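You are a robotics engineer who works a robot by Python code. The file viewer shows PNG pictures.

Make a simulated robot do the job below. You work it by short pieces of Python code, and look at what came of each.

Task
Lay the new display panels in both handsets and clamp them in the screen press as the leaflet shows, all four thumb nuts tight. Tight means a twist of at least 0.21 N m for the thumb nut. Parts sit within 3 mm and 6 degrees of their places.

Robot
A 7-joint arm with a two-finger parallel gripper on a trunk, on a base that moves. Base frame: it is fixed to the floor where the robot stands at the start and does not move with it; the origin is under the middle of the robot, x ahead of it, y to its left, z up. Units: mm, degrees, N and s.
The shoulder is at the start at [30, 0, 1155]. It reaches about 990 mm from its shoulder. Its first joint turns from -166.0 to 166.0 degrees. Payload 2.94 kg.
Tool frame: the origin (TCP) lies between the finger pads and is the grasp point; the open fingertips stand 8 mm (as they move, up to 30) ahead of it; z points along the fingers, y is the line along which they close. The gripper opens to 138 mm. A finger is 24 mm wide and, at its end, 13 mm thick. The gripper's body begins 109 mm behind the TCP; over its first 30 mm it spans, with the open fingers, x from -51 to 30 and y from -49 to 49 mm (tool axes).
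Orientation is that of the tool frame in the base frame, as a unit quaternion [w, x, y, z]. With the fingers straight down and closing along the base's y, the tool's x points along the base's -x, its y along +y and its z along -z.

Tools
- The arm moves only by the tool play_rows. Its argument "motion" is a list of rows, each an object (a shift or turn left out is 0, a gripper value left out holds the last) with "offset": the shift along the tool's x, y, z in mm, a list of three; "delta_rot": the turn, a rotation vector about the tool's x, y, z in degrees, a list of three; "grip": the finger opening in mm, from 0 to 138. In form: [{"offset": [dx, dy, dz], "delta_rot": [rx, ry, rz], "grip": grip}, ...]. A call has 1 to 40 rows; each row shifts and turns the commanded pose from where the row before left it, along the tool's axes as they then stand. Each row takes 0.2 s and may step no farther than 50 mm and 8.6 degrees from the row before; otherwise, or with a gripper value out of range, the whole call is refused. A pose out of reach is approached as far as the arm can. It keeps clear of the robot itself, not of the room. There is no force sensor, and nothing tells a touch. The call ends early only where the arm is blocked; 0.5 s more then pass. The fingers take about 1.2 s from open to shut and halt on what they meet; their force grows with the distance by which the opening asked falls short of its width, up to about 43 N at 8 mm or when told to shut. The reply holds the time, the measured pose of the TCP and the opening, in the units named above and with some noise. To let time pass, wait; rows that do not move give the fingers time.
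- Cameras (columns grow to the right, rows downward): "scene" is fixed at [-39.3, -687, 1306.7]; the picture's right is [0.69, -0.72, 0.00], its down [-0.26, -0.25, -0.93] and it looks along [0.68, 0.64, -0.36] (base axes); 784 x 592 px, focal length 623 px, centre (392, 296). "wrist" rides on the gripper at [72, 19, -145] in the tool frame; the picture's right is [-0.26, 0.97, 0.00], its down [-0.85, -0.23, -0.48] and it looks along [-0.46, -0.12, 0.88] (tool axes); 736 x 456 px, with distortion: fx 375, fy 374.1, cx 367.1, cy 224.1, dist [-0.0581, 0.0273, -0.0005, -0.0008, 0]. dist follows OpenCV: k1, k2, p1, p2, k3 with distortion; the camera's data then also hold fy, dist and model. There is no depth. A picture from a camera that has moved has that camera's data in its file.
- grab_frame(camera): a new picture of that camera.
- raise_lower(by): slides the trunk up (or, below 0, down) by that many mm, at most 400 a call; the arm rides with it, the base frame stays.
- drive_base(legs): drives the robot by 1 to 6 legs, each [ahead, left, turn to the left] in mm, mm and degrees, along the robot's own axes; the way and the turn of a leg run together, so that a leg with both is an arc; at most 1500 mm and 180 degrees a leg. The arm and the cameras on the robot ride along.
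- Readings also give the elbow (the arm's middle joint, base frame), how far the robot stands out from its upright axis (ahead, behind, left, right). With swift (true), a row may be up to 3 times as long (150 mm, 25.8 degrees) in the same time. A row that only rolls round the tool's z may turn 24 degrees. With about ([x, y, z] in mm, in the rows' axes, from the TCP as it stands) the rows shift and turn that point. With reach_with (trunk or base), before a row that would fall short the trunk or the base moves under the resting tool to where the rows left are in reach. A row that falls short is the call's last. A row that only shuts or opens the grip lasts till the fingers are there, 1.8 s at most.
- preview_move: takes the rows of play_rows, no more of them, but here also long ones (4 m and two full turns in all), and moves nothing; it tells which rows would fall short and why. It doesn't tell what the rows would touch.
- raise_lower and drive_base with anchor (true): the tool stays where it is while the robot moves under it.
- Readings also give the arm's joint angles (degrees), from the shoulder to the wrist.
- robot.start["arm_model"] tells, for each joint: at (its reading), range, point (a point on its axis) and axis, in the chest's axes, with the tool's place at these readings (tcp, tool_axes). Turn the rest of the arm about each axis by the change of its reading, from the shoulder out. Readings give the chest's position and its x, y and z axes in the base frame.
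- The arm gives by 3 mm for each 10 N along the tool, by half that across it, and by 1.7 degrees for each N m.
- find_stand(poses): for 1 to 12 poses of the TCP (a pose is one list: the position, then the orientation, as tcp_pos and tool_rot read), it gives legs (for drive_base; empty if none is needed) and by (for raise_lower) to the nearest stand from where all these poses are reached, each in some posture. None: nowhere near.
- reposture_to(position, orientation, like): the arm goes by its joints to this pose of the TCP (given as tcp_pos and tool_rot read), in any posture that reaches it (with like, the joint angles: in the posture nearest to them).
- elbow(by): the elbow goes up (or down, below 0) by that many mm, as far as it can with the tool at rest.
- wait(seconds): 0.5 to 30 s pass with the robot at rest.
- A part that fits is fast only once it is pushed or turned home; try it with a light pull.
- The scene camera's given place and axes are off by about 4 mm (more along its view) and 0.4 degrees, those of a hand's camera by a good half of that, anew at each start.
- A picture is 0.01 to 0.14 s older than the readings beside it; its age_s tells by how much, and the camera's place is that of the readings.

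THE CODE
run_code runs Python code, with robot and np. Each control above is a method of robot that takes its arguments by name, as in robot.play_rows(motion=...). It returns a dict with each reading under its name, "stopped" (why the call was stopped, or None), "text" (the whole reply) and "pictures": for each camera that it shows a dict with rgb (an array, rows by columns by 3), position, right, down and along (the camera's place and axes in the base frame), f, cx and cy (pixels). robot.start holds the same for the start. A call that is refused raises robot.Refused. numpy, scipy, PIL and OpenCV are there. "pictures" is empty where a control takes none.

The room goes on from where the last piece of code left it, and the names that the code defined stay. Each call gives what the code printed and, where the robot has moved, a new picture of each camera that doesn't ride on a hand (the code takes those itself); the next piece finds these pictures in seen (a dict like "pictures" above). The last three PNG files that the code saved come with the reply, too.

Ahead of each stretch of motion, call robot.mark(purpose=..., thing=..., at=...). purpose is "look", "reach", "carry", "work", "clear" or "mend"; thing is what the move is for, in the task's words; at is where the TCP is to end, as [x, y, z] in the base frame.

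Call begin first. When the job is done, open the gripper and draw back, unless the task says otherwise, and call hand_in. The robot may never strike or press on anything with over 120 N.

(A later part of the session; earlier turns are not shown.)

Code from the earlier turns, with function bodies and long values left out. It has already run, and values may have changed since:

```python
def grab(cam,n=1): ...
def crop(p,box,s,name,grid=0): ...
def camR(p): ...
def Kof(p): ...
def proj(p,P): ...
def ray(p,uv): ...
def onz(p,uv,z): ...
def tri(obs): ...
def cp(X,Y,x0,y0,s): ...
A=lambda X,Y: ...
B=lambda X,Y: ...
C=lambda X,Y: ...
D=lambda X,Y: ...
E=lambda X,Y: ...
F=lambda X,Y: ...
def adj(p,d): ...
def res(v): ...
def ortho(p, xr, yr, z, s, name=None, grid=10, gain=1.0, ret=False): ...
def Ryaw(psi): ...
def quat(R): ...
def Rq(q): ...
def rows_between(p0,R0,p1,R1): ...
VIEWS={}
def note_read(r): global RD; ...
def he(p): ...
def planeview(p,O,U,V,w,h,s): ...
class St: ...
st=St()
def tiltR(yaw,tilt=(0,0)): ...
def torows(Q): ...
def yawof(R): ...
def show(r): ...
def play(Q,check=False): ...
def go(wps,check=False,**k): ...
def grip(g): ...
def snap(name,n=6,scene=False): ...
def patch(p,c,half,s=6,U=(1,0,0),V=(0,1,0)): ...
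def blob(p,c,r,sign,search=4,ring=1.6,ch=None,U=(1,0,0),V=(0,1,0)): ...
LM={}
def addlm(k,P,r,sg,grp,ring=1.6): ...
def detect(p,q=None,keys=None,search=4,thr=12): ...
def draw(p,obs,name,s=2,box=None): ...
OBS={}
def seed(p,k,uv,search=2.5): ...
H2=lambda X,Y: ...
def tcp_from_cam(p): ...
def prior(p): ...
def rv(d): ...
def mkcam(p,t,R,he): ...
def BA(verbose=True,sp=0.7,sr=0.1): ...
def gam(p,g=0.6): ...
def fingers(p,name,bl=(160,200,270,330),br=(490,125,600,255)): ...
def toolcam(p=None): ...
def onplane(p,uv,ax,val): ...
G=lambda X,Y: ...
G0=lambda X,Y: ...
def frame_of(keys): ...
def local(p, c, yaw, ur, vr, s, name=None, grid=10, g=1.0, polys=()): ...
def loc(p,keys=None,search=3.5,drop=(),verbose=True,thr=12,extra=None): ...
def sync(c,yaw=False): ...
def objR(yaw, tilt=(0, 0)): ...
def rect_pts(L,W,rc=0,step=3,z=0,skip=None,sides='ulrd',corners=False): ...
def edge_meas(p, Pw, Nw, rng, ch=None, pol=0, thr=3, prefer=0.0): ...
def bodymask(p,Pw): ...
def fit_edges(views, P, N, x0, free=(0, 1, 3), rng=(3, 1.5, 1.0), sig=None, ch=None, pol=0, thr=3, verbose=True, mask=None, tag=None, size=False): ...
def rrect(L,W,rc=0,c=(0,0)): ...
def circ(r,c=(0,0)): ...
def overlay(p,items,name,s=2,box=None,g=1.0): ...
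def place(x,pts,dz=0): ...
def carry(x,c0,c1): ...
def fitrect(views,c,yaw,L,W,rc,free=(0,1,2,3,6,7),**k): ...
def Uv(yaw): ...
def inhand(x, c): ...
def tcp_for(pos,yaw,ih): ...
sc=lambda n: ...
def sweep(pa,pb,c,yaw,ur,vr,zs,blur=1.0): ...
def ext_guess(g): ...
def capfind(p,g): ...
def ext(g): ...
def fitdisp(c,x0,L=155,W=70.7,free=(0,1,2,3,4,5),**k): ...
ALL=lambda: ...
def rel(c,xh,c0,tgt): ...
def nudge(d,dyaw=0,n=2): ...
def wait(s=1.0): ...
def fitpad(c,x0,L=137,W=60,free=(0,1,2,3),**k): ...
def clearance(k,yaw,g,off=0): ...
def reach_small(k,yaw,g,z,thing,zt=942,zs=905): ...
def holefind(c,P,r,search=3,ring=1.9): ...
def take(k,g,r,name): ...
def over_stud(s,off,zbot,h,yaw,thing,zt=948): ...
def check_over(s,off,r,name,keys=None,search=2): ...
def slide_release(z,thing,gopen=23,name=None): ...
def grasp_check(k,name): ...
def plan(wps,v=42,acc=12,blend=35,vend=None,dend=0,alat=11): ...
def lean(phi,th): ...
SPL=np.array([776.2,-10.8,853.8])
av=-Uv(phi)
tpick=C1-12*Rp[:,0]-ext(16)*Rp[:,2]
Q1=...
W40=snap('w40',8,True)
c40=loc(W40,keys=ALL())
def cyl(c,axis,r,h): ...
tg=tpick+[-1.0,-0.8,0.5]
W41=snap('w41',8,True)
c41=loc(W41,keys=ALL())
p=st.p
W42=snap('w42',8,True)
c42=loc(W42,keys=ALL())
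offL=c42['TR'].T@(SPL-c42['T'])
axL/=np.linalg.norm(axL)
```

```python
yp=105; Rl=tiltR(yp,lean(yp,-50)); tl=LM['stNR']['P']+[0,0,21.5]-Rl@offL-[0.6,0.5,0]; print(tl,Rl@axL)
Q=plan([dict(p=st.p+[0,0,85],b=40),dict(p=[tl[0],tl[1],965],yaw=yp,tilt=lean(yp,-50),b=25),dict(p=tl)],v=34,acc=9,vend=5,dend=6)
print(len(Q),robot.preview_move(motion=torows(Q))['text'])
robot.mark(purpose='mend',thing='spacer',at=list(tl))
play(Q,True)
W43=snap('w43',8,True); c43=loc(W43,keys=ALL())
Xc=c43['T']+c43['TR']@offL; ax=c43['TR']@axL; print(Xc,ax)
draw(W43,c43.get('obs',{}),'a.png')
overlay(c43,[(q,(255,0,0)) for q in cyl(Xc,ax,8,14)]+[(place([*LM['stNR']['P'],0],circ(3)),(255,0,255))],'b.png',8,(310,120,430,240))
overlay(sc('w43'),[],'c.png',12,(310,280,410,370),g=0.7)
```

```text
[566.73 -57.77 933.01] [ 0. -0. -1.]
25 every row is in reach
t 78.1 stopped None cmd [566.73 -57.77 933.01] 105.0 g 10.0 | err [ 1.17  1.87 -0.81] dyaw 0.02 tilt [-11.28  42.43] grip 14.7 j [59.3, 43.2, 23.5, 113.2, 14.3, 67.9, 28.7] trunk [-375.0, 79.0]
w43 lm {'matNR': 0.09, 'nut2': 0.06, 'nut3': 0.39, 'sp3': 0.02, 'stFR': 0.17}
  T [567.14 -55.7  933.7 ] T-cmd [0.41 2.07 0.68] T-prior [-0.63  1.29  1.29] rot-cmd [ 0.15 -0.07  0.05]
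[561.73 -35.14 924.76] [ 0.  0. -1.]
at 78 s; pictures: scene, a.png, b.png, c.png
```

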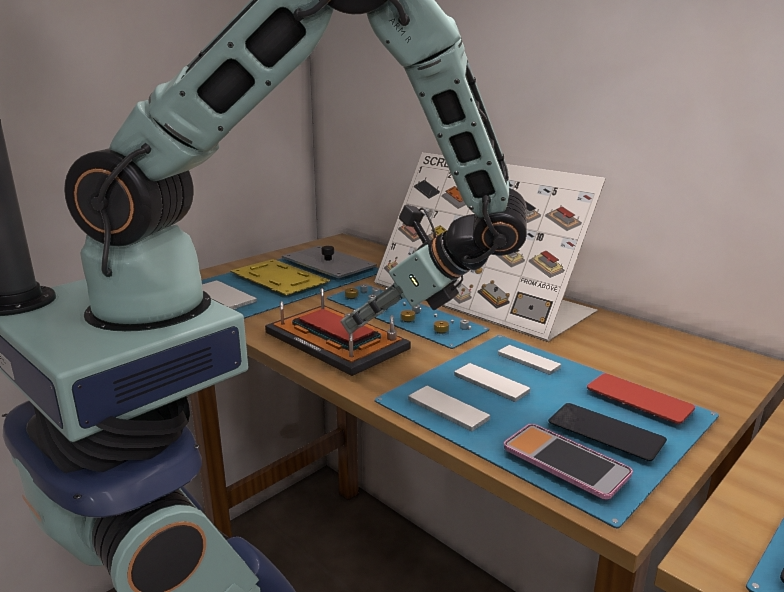

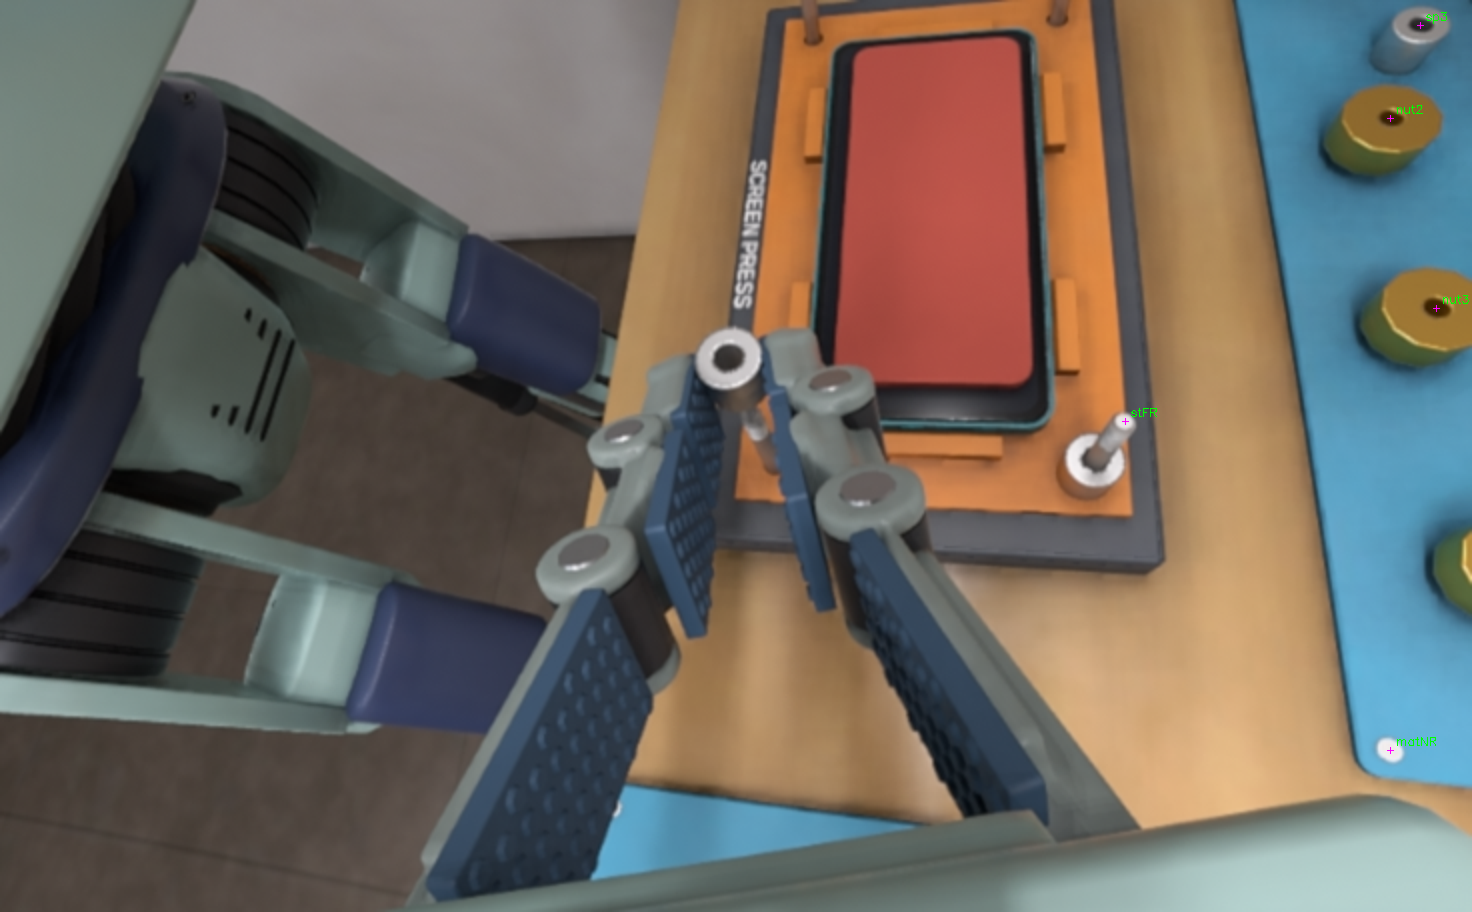

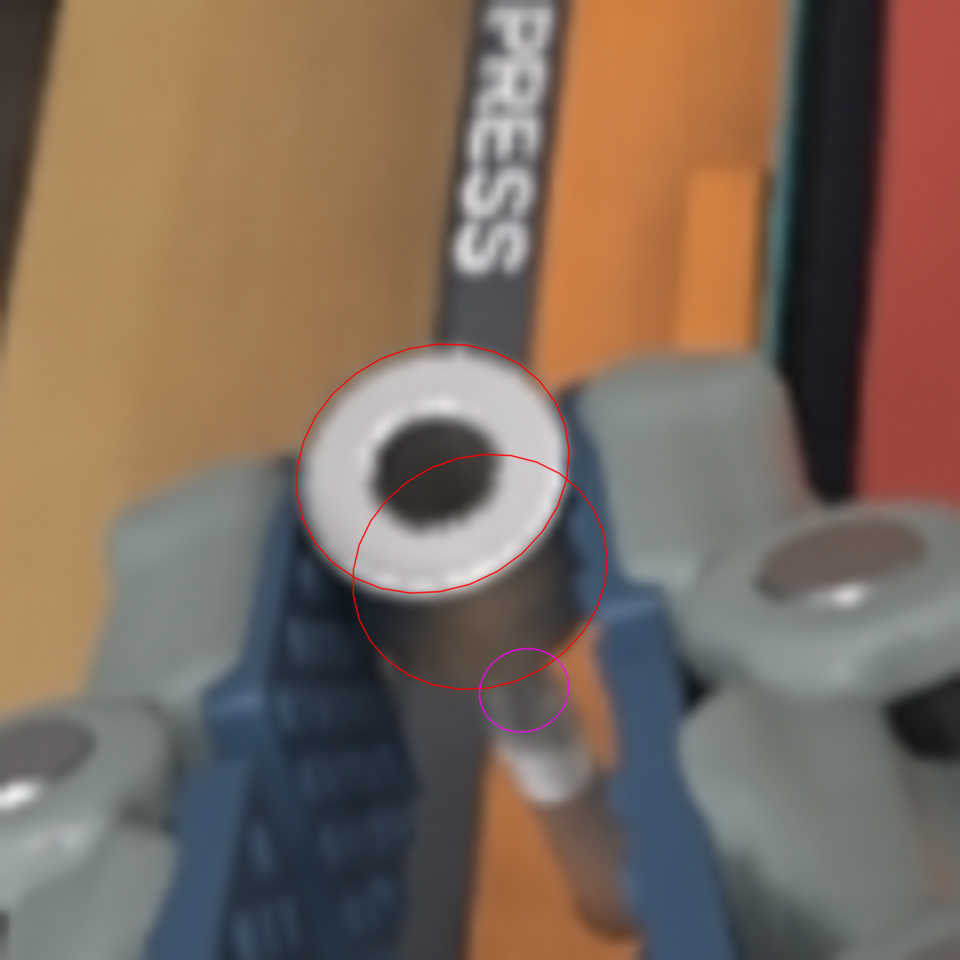

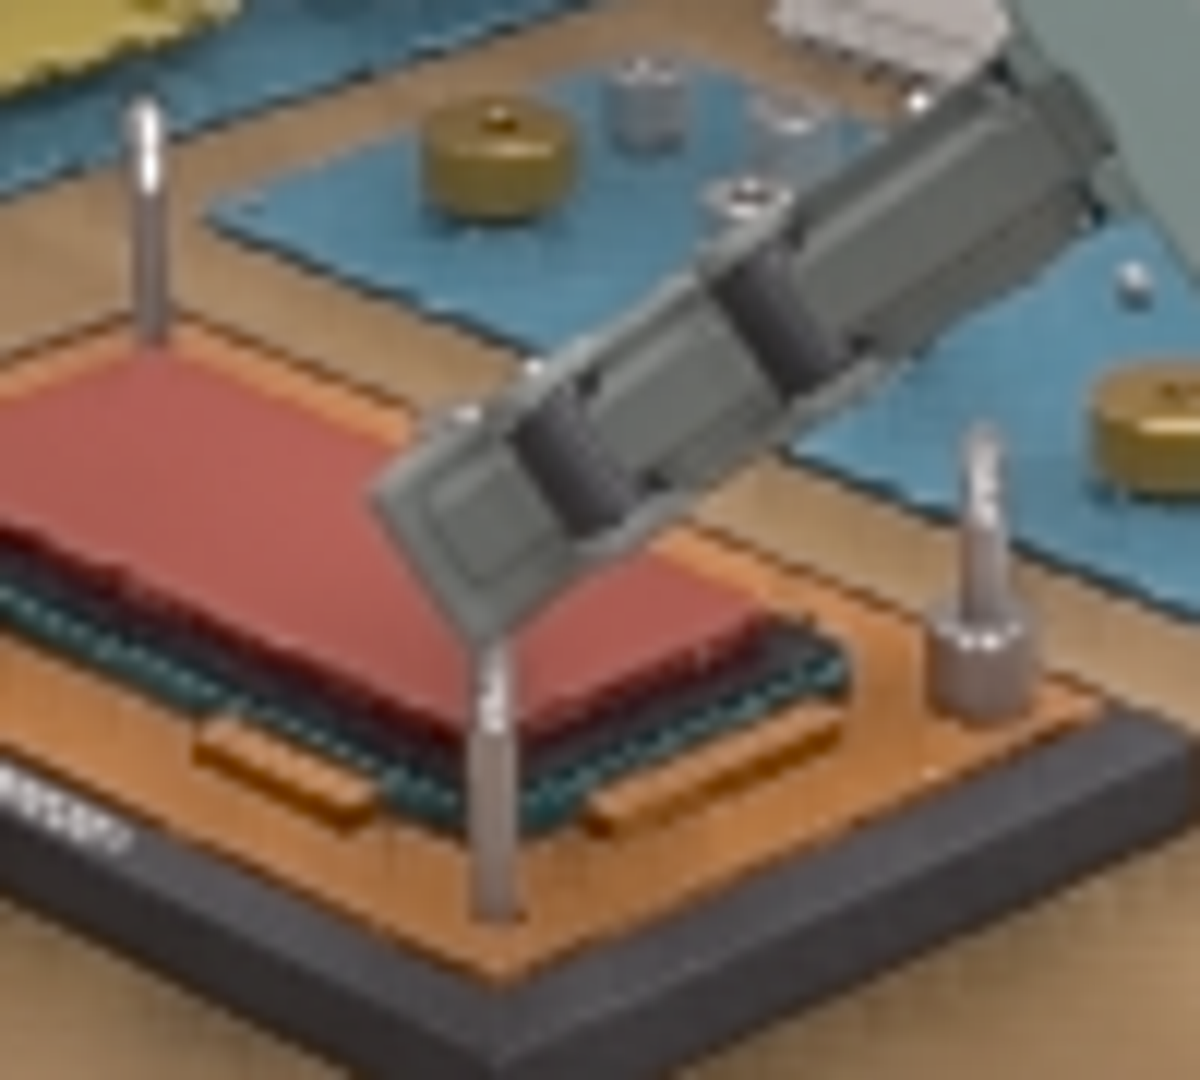

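```python
OBS['w43']=c43['obs']; OBS['w40']=c40['obs']
offT=offL-7*axL
go([dict(p=st.p+[0,-0.8,-13.3])],v=6,acc=5)
c44,X,d=check_over('NR',offT,3.5,'w44'); print(LM['stNR']['P'])
overlay(c44,[(place([*X,0],circ(8)),(255,0,0)),(place([*LM['stNR']['P'][:2],860.5,0],circ(3)),(255,0,255))],'b.png',8,(310,120,430,240))
```

```text
t 79.2 stopped None cmd [566.73 -58.57 919.71] 105.0 g 10.0 | err [ 1.07  0.07 -1.11] dyaw 0.06 tilt [-11.2   42.39] grip 14.7 j [58.9, 45.3, 22.8, 112.5, 13.9, 66.6, 28.1] trunk [-375.0, 79.0]
w44 lm {'matNR': 0.1, 'nut2': 0.16, 'stFR': 0.14}
  T [567.64 -57.23 919.29] T-cmd [ 0.91  1.35 -0.42] T-prior [-0.45  1.25  0.27] rot-cmd [ 0.14 -0.11  0.  ]
   slip [ 0.23 -0.4   0.  ] part top [562.47 -37.07 917.35] need [-0.54  0.34]
[561.93 -36.73 902.53]
at 79 s; pictures: scene, b.png
```

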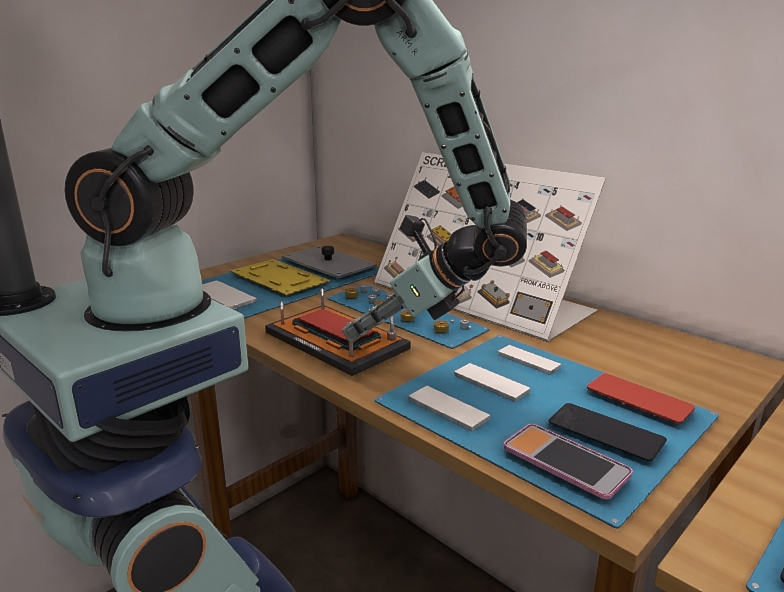

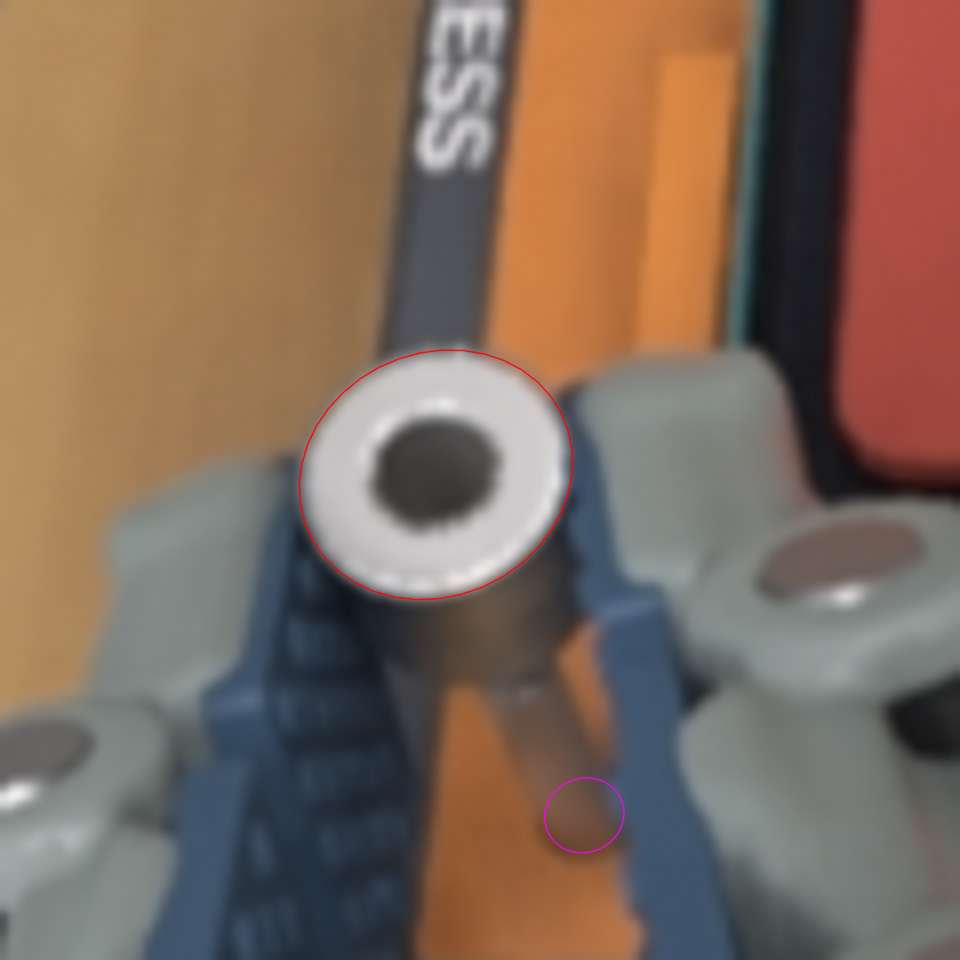

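```python
p=st.p.copy()
play([[p[0]-0.4,p[1]+0.3,p[2]-dz,st.yaw,st.g,*st.tilt] for dz in (0.6,2.2,4,5.5)])
c45,X,d=check_over('NR',offT,3.5,'w45')
assert X[2]<913.3 and np.hypot(*d)<1.3
tg=st.p.copy(); tg[2]=891.5
go([dict(p=tg)],v=10,acc=6,vend=5,dend=3,check=True)
robot.mark(purpose='clear',thing='spacer',at=list(tg))
grip(26)
W46=snap('w46',6,True); c46=loc(W46,keys=ALL())
overlay(c46,[(place([*LM['stNR']['P'][:2],874.5,0],circ(8)),(255,0,0))],'b.png',8,(310,120,430,240))
```

```text
t 80.3 stopped None cmd [566.33 -58.27 914.21] 105.0 g 10.0 | err [ 0.47  0.47 -1.81] dyaw 0.02 tilt [-11.28  42.43] grip 14.7 j [58.8, 45.9, 22.6, 112.5, 13.7, 66.0, 28.0] trunk [-375.0, 79.0]
w45 lm {'matNR': 0.08, 'nut2': 0.13, 'stFR': 0.09}
  T [567.04 -56.6  913.92] T-cmd [ 0.7   1.67 -0.29] T-prior [0.03 1.27 0.73] rot-cmd [ 0.16 -0.1   0.04]
   slip [ 0.23 -0.4   0.  ] part top [561.86 -36.45 911.98] need [ 0.07 -0.28]
t 81.4 stopped None cmd [566.33 -58.27 891.5 ] 105.0 g 10.0 | err [-0.53 -1.43 -1.  ] dyaw 0.06 tilt [-11.2   42.39] grip 14.7 j [58.2, 49.1, 21.6, 111.6, 13.1, 63.9, 27.1] trunk [-375.0, 79.0]
t 82.0 stopped None cmd [566.33 -58.27 891.5 ] 105.0 g 26.0 | err [-0.53 -1.43 -0.9 ] dyaw 0.06 tilt [-11.2   42.39] grip 26.4 j [58.2, 49.0, 21.6, 111.6, 13.1, 63.9, 27.1] trunk [-375.0, 79.0]
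w46 lm {'stNR': 0.02, 'stFR': 0.02}
  T [566.96 -57.73 891.28] T-cmd [ 0.63  0.54 -0.22] T-prior [0.03 1.25 0.33] rot-cmd [ 0.02 -0.11 -0.03]
at 82 s; pictures: scene, b.png
```

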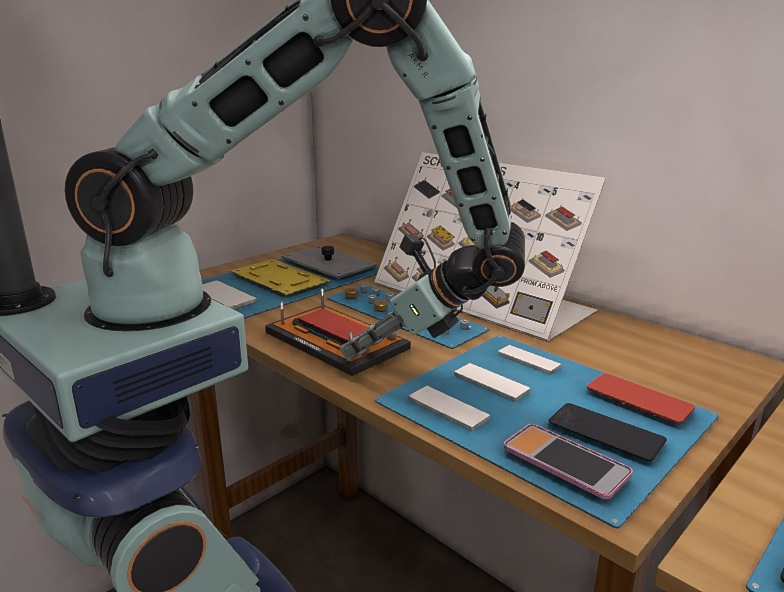

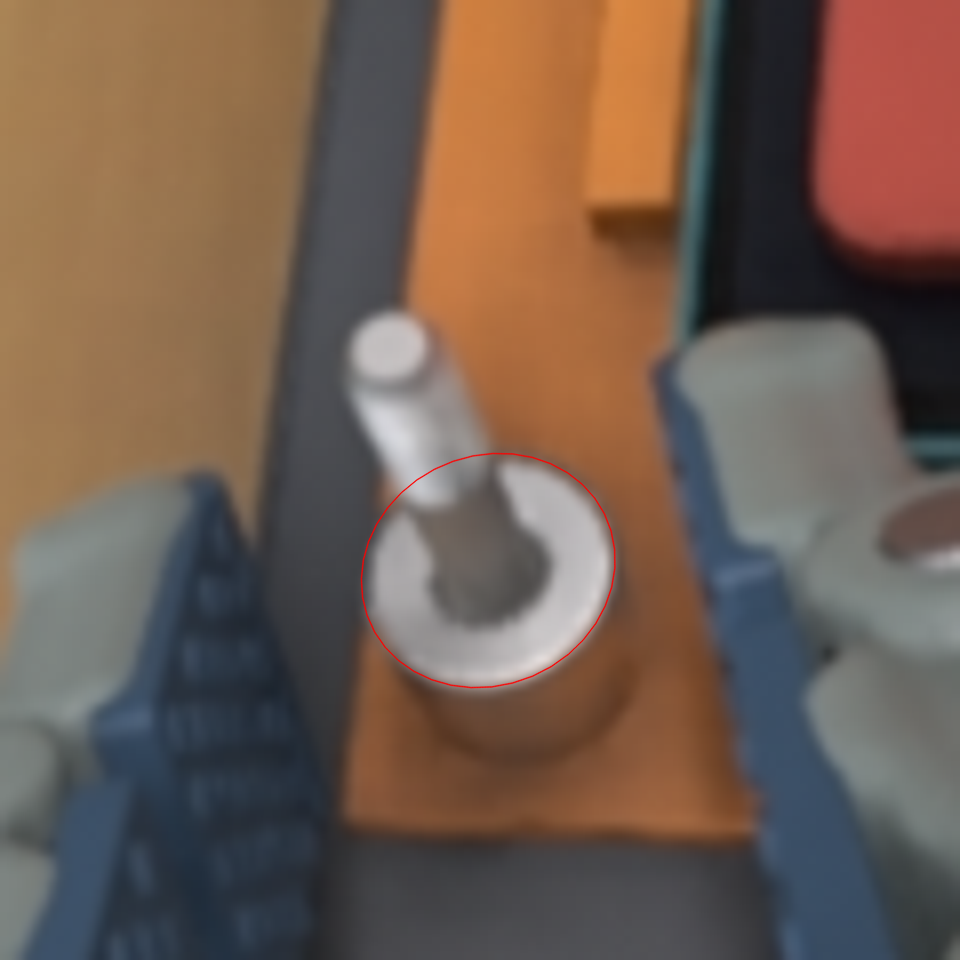

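```python
st.p=st.p+[0.6,0.8,-0.3]
def hover_small(k,yaw,g,z,thing,zt=955,zg=880.6,v=40):
    P=LM[k]['P']; p=st.p.copy()
    robot.mark(purpose='reach',thing=thing,at=[P[0],P[1],zg])
    go([dict(p=[p[0],p[1],zt],b=18),dict(p=[P[0],P[1],zt-10],yaw=yaw,g=g,tilt=(0,0),b=35),dict(p=[P[0],P[1],z])],check=True,v=v,acc=11,vend=8,dend=3)
def down_small(k,name,zg=880.6,r=3.5,gain=0.6,tol=3.5):
    p=snap(name,5); c=loc(p,keys=ALL()); X=holefind(c,LM[k]['P'],r); assert X is not None
    e=X[:2]-c['T'][:2]; print(k,'seen',X-LM[k]['P'],'offset',e); assert np.hypot(*(X-LM[k]['P'])[:2])<1.5 and np.hypot(*e)<tol
    go([dict(p=[st.p[0]+gain*e[0],st.p[1]+gain*e[1],zg])],v=6,acc=5)
    return c
hover_small('sp4',119,27,896,'spacer',zt=962,v=36)
c47=down_small('sp4','w47')
c48,o_=grasp_check('sp4','w48'); draw(VIEWS['w48'],c48['obs'],'a.png')
```

```text
t 86.0 stopped None cmd [805.35 108.42 896.  ] 119.0 g 27.0 | err [-1.85  0.78 -0.8 ] dyaw 0.23 tilt [0.12 0.2 ] grip 26.4 j [1.9, 42.9, 14.6, 95.0, -14.2, 43.9, 80.0] trunk [-375.0, 79.0]
w47 lm {'matNR': 0.23, 'matFR': 0.4, 'nut1': 0.61, 'nut2': 0.19, 'nut3': 0.3, 'sp1': 0.96, 'sp2': 2.33, 'sp3': 0.26, 'sp4': 0.65, 'sp8': 0.53, 'stFR': 0.36}
  T [804.59 109.18 895.53] T-cmd [-0.76  0.76 -0.47] T-prior [-0.47 -0.14 -0.17] rot-cmd [ 0.19 -0.08  0.18]
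sp4 seen [0.13 0.03 0.  ] offset [ 0.89 -0.73]
t 87.2 stopped None cmd [805.89 107.98 880.6 ] 119.0 g 27.0 | err [-1.59  0.72 -2.7 ] dyaw 0.23 tilt [0.12 0.2 ] grip 26.4 j [1.5, 44.6, 14.0, 94.9, -14.4, 42.2, 80.1] trunk [-375.0, 79.0]
w48 lm {'matNR': 0.08, 'nut1': 1.06, 'nut2': 0.14, 'nut3': 0.19, 'sp1': 1.52, 'sp2': 2.44, 'sp3': 0.16, 'sp4': 0.55, 'sp5': 0.55, 'sp8': 0.57, 'stFR': 0.36}
  T [805.41 108.54 879.88] T-cmd [-0.47  0.56 -0.72] T-prior [-0.06 -0.12  0.49] rot-cmd [ 0.19 -0.04  0.2 ]
sp4 in tool [-0.12 -0.15 19.83]
at 87 s; pictures: scene, a.png
```

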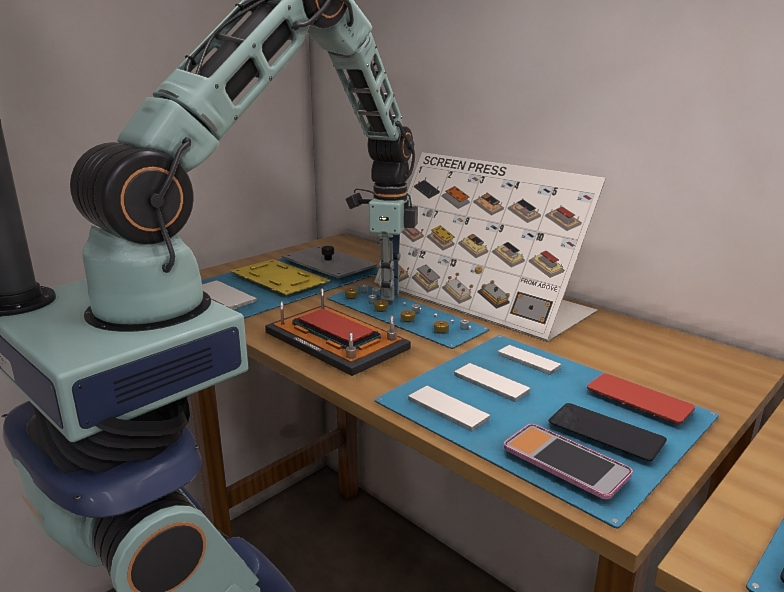

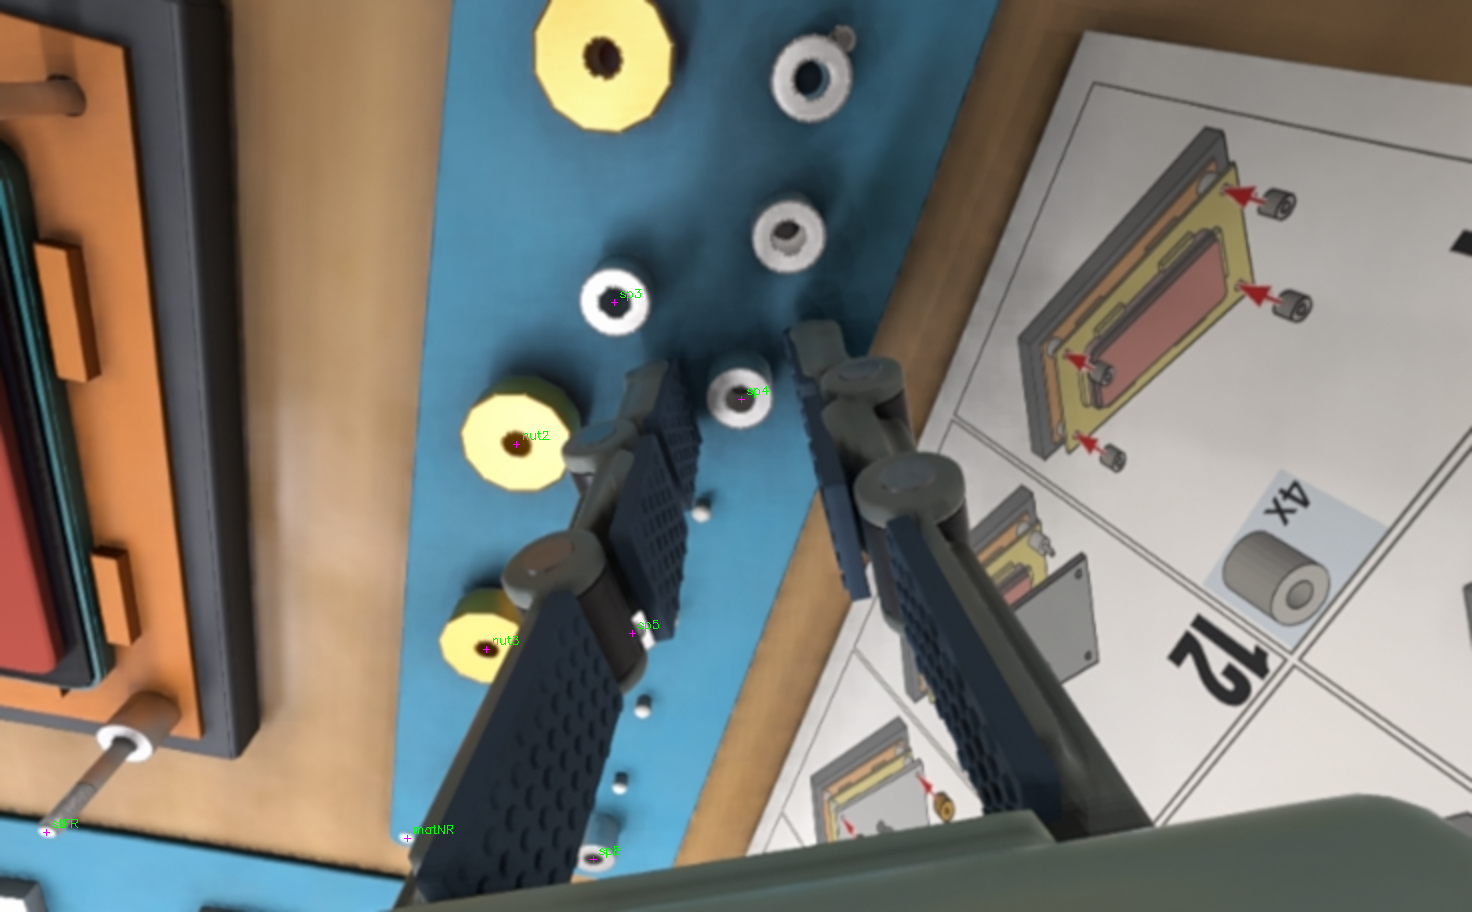

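```python
for k in ('sp1','sp2'): LM[k]['noloc']=True
ALL=lambda:[k for k in LM if not LM[k].get('gone') and not LM[k].get('noloc')]
def over_stud(s,off,zbot,h,yaw,thing,zt=955,bias=(0,0)):
    P=LM['st'+s]['P']; tg=np.array([P[0]-bias[0],P[1]-bias[1],zbot+h])-Ryaw(yaw)@off; p=st.p.copy()
    robot.mark(purpose='carry',thing=thing,at=list(tg))
    zt=max(zt,tg[2]+18)
    go([dict(p=[p[0],p[1],zt],b=30),dict(p=[tg[0],tg[1],zt],yaw=yaw,b=14),dict(p=tg)],check=True,v=40,acc=11,vend=4,dend=4)
c49,off=take('sp4',11,3.5,'w49')
assert 13<RD['grip_width']<18
over_stud('NL',off,904.7,14,89,'spacer')
c50,X,d=check_over('NL',off,3.5,'w50')
overlay(c50,[(place([*X,0],circ(8)),(255,0,0)),(place([*LM['stNL']['P'][:2],860.5,0],circ(3)),(255,0,255))],'a.png')
```

```text
t 88.4 stopped None cmd [805.89 107.98 880.6 ] 119.0 g 11.0 | err [-1.49  0.72 -2.6 ] dyaw 0.23 tilt [0.12 0.2 ] grip 15.1 j [1.5, 44.5, 14.0, 94.9, -14.4, 42.3, 80.1] trunk [-375.0, 79.0]
w49 lm {'matNR': 0.17, 'nut1': 0.43, 'nut2': 0.22, 'nut3': 0.17, 'sp3': 0.16, 'sp8': 0.26, 'stFR': 0.37}
  T [805.31 108.84 880.1 ] T-cmd [-0.58  0.86 -0.5 ] T-prior [-0.19  0.19  0.61] rot-cmd [ 0.2  -0.1   0.28]
in tool [-0.65  0.04 20.05] moved [ 0.34 -0.06  0.  ]
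t 91.8 stopped None cmd [565.46 143.82 938.75] 89.0 g 11.0 | err [0.04 0.98 0.05] dyaw 0.19 tilt [-0.16  0.  ] grip 15.1 j [-9.4, 12.4, 13.3, 139.0, -5.7, 29.1, 118.2] trunk [-375.0, 79.0]
w50 lm {'matNR': 0.09, 'matFR': 0.12, 'm3FL': 0.33, 'nut1': 0.19, 'nut2': 0.37, 'nut3': 0.09, 'nut4': 0.27, 'sp3': 0.19, 'sp5': 0.36, 'sp8': 0.08, 'stNR': 0.21, 'stFL': 0.25, 'stFR': 0.18}
  T [566.04 144.29 937.91] T-cmd [ 0.59  0.47 -0.84] T-prior [ 0.48 -0.4  -0.61] rot-cmd [0.   0.13 0.23]
   slip [-0.15 -0.1   0.  ] part top [565.88 143.54 917.86] need [-0.39 -0.38]
at 92 s; pictures: scene, a.png
```

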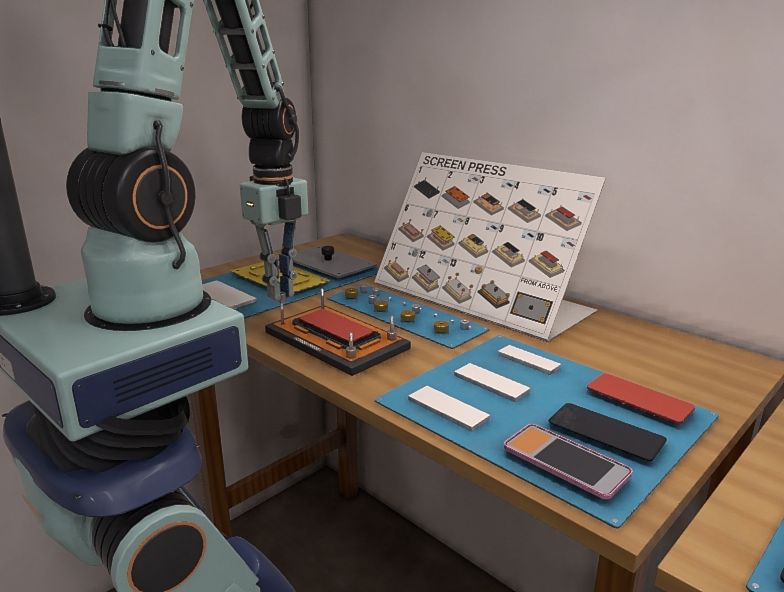

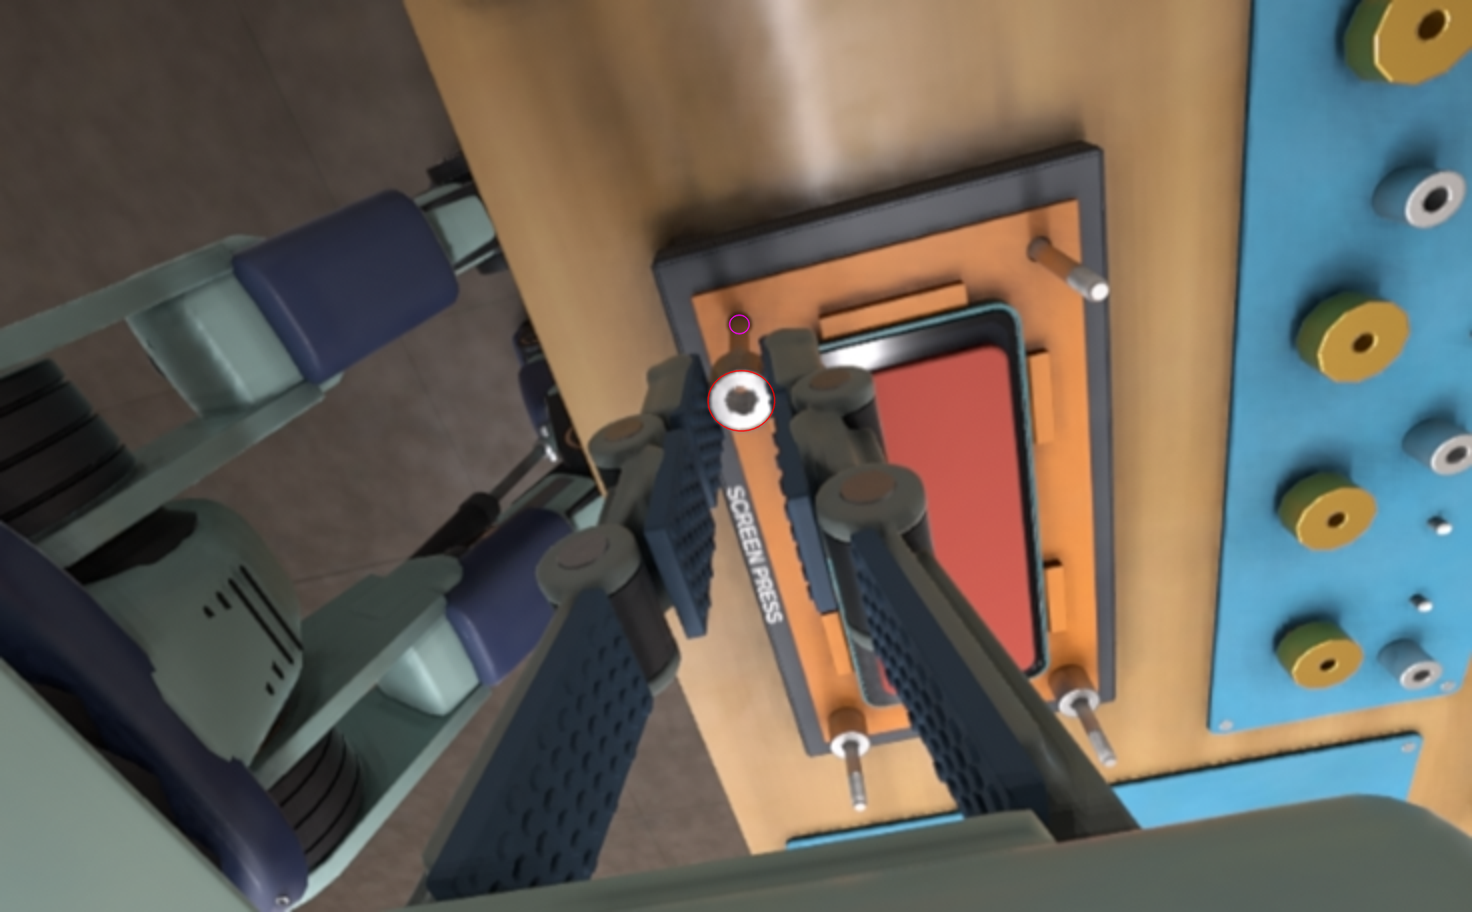

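```python
OBS['w50']=c50['obs']
cnt=[50]
def nm(): cnt[0]+=1; return 'v%d'%cnt[0]
def put_on(s,off,X,d,zrel,r=3.5,h=14):
    for i in range(3):
        if np.hypot(*d)<1.0: break
        nudge([*(0.62*d),min(0,904.0-(X[2]-h))*0.7],0,2); c,X,d=check_over(s,off,r,nm())
    assert np.hypot(*d)<1.1
    p=st.p.copy(); D_=X[2]-h-898.3
    play([[p[0]+0.6*d[0],p[1]+0.6*d[1],p[2]-D_*f,st.yaw,st.g,0,0] for f in (0.1,0.4,0.7,1)])
    c,X,d=check_over(s,off,r,nm())
    assert X[2]-h<899.8 and np.hypot(*d)<1.3
    c=slide_release(zrel,'spacer',name=nm()); return c
c=put_on('NL',off,X,d,896.8)
overlay(c,[(place([*LM['stNL']['P'][:2],874.5,0],circ(8)),(255,0,0))],'a.png',6,(290,120,450,280))
print([(y,round(float(clearance('sp3',y,26)),1)) for y in range(59,135,5)])
```

```text
t 92.8 stopped None cmd [565.22 143.59 933.18] 89.0 g 11.0 | err [ 0.28  0.21 -1.38] dyaw 0.19 tilt [-0.16  0.  ] grip 15.1 j [-9.6, 13.4, 13.0, 139.3, -6.3, 27.8, 118.4] trunk [-375.0, 79.0]
v51 lm {'matNR': 0.06, 'matFR': 0.19, 'm3FL': 0.13, 'nut1': 0.19, 'nut2': 0.4, 'nut3': 0.14, 'nut4': 0.32, 'sp3': 0.2, 'sp8': 0.06, 'stNR': 0.23, 'stFL': 0.23, 'stFR': 0.24}
  T [566.16 143.13 931.81] T-cmd [ 0.94 -0.46 -1.37] T-prior [ 0.35 -0.38 -1.1 ] rot-cmd [0.   0.12 0.23]
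   slip [-0.15 -0.04  0.  ] part top [565.99 142.44 911.77] need [-0.51  0.73]
t 94.1 stopped None cmd [565.22 143.59 896.8 ] 89.0 g 11.0 | err [-1.72 -0.29 -1.1 ] dyaw 0.19 tilt [-0.16  0.  ] grip 15.1 j [-12.3, 19.7, 10.3, 140.0, -9.5, 20.9, 121.6] trunk [-375.0, 79.0]
t 94.7 stopped None cmd [565.22 143.59 896.8 ] 89.0 g 23.0 | err [-1.82 -0.39 -0.9 ] dyaw 0.03 tilt [ 0.08 -0.08] grip 22.9 j [-12.4, 19.6, 10.2, 140.0, -9.5, 20.9, 121.8] trunk [-375.0, 79.0]
v52 lm {'matNR': 0.41, 'nut3': 0.04, 'nut4': 0.06, 'stNL': 0.22, 'stFL': 0.31}
  T [565.51 143.51 896.16] T-cmd [ 0.29 -0.08 -0.64] T-prior [ 1.09  0.43 -0.15] rot-cmd [-0.01  0.08 -0.07]
[(59, 11.0), (64, 12.9), (69, 13.8), (74, 11.7), (79, 9.5), (84, 7.6), (89, 6.0), (94, 4.9), (99, 4.5), (104, 4.7), (109, 5.6), (114, 4.3), (119, 2.7), (124, 1.4), (129, 0.7), (134, 0.6)]
at 95 s; pictures: scene, a.png
```

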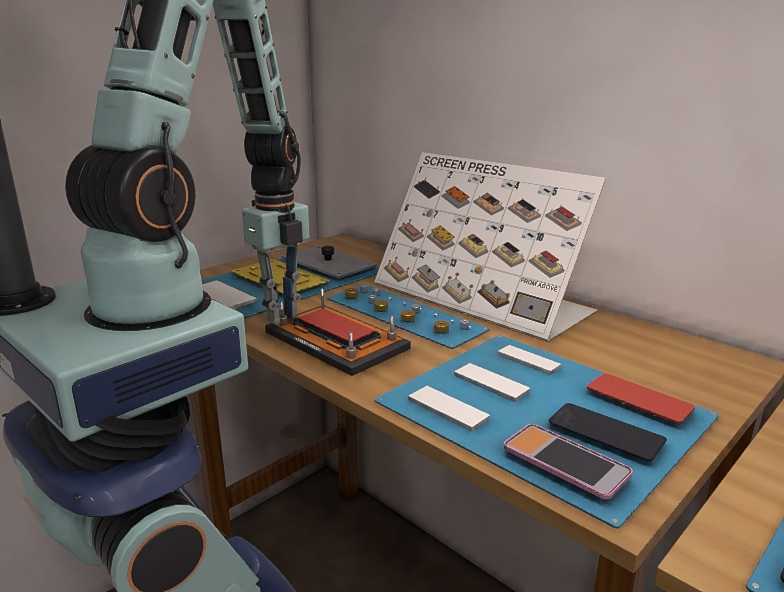

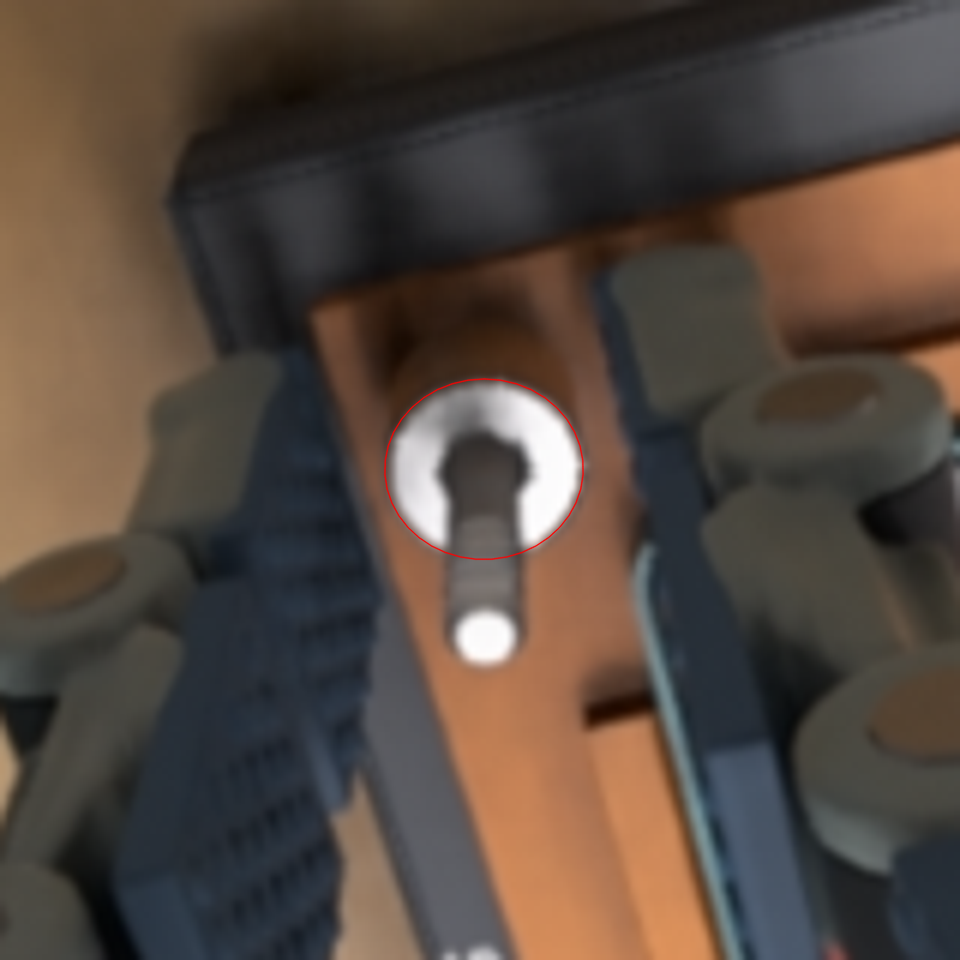

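```python
st.p=st.p+[0.1,0,-0.6]
hover_small('sp3',75,27,896,'spacer')
down_small('sp3',nm())
c,o_=grasp_check('sp3',nm()); assert abs(o_[1])<3 and holefind(c,LM['sp3']['P'],3.5) is not None
c,off=take('sp3',11,3.5,nm()); assert 13<RD['grip_width']<18
over_stud('FL',off,904.7,14,89,'spacer')
c,X,d=check_over('FL',off,3.5,nm())
overlay(c,[(place([*X,0],circ(8)),(255,0,0)),(place([*LM['stFL']['P'][:2],860.5,0],circ(3)),(255,0,255))],'a.png')
```

```text
t 97.9 stopped None cmd [772.01 124.87 896.  ] 75.0 g 27.0 | err [-1.21  2.63 -0.5 ] dyaw 0.21 tilt [-0.16  0.02] grip 27.2 j [-6.0, 38.8, 6.8, 101.8, -6.6, 39.9, 121.1] trunk [-375.0, 79.0]
v53 lm {'matNL': 0.59, 'matFR': 0.47, 'nut1': 1.16, 'nut2': 0.39, 'nut3': 0.18, 'nut4': 0.21, 'sp3': 0.51, 'yNR': 0.34, 'stNL': 0.18, 'stFL': 0.98}
  T [771.46 126.01 895.8 ] T-cmd [-0.55  1.14 -0.2 ] T-prior [-0.02  0.06  0.3 ] rot-cmd [ 0.15 -0.02  0.18]
sp3 seen [0.22 0.08 0.  ] offset [ 0.77 -1.07]
t 99.0 stopped None cmd [772.47 124.23 880.6 ] 75.0 g 27.0 | err [-0.77  0.47 -0.4 ] dyaw 0.21 tilt [-0.16  0.02] grip 27.2 j [-6.1, 40.6, 6.4, 101.7, -6.7, 38.2, 121.0] trunk [-375.0, 79.0]
v54 lm {'matNL': 1.94, 'matFR': 0.4, 'nut1': 0.73, 'nut2': 0.35, 'nut3': 0.16, 'sp3': 0.08, 'stFL': 1.15}
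  T [772.15 124.6  880.03] T-cmd [-0.32  0.37 -0.57] T-prior [-0.27 -0.27 -0.17] rot-cmd [0.04 0.06 0.28]
sp3 in tool [ 0.22 -0.19 19.98]
t 100.1 stopped None cmd [772.47 124.23 880.6 ] 75.0 g 11.0 | err [-0.87  0.47 -0.4 ] dyaw 0.21 tilt [-0.16  0.02] grip 16.0 j [-6.2, 40.6, 6.4, 101.7, -6.7, 38.2, 121.0] trunk [-375.0, 79.0]
v55 lm {'matNL': 1.9, 'matFR': 0.39, 'nut1': 0.56, 'nut2': 0.37, 'nut3': 0.16, 'stFL': 1.1}
  T [772.07 124.59 879.96] T-cmd [-0.4   0.35 -0.64] T-prior [-0.29 -0.28 -0.21] rot-cmd [0.04 0.07 0.26]
in tool [ 0.27  0.09 19.9 ] moved [ 0.19 -0.04  0.  ]
t 102.9 stopped None cmd [657.26 141.15 938.6 ] 89.0 g 11.0 | err [-0.76 -0.35 -1.  ] dyaw -0.21 tilt [-0.24 -0.08] grip 16.0 j [-6.4, 22.1, 11.6, 123.1, -7.5, 35.5, 114.4] trunk [-375.0, 79.0]
v56 lm {'matFR': 0.14, 'm2NR': 0.78, 'm3FL': 0.35, 'nut1': 0.65, 'nut2': 0.37, 'nut3': 0.14, 'nut4': 0.21, 'sp5': 0.42, 'sp8': 0.16, 'stNL': 0.43, 'stNR': 0.31, 'stFR': 0.35}
  T [658.03 140.92 938.35] T-cmd [ 0.77 -0.23 -0.25] T-prior [0.63 0.14 0.04] rot-cmd [ 0.01  0.23 -0.22]
   slip [-0.01 -0.03  0.  ] part top [658.03 141.16 918.45] need [-0.68  0.26]
at 103 s; pictures: scene, a.png
```

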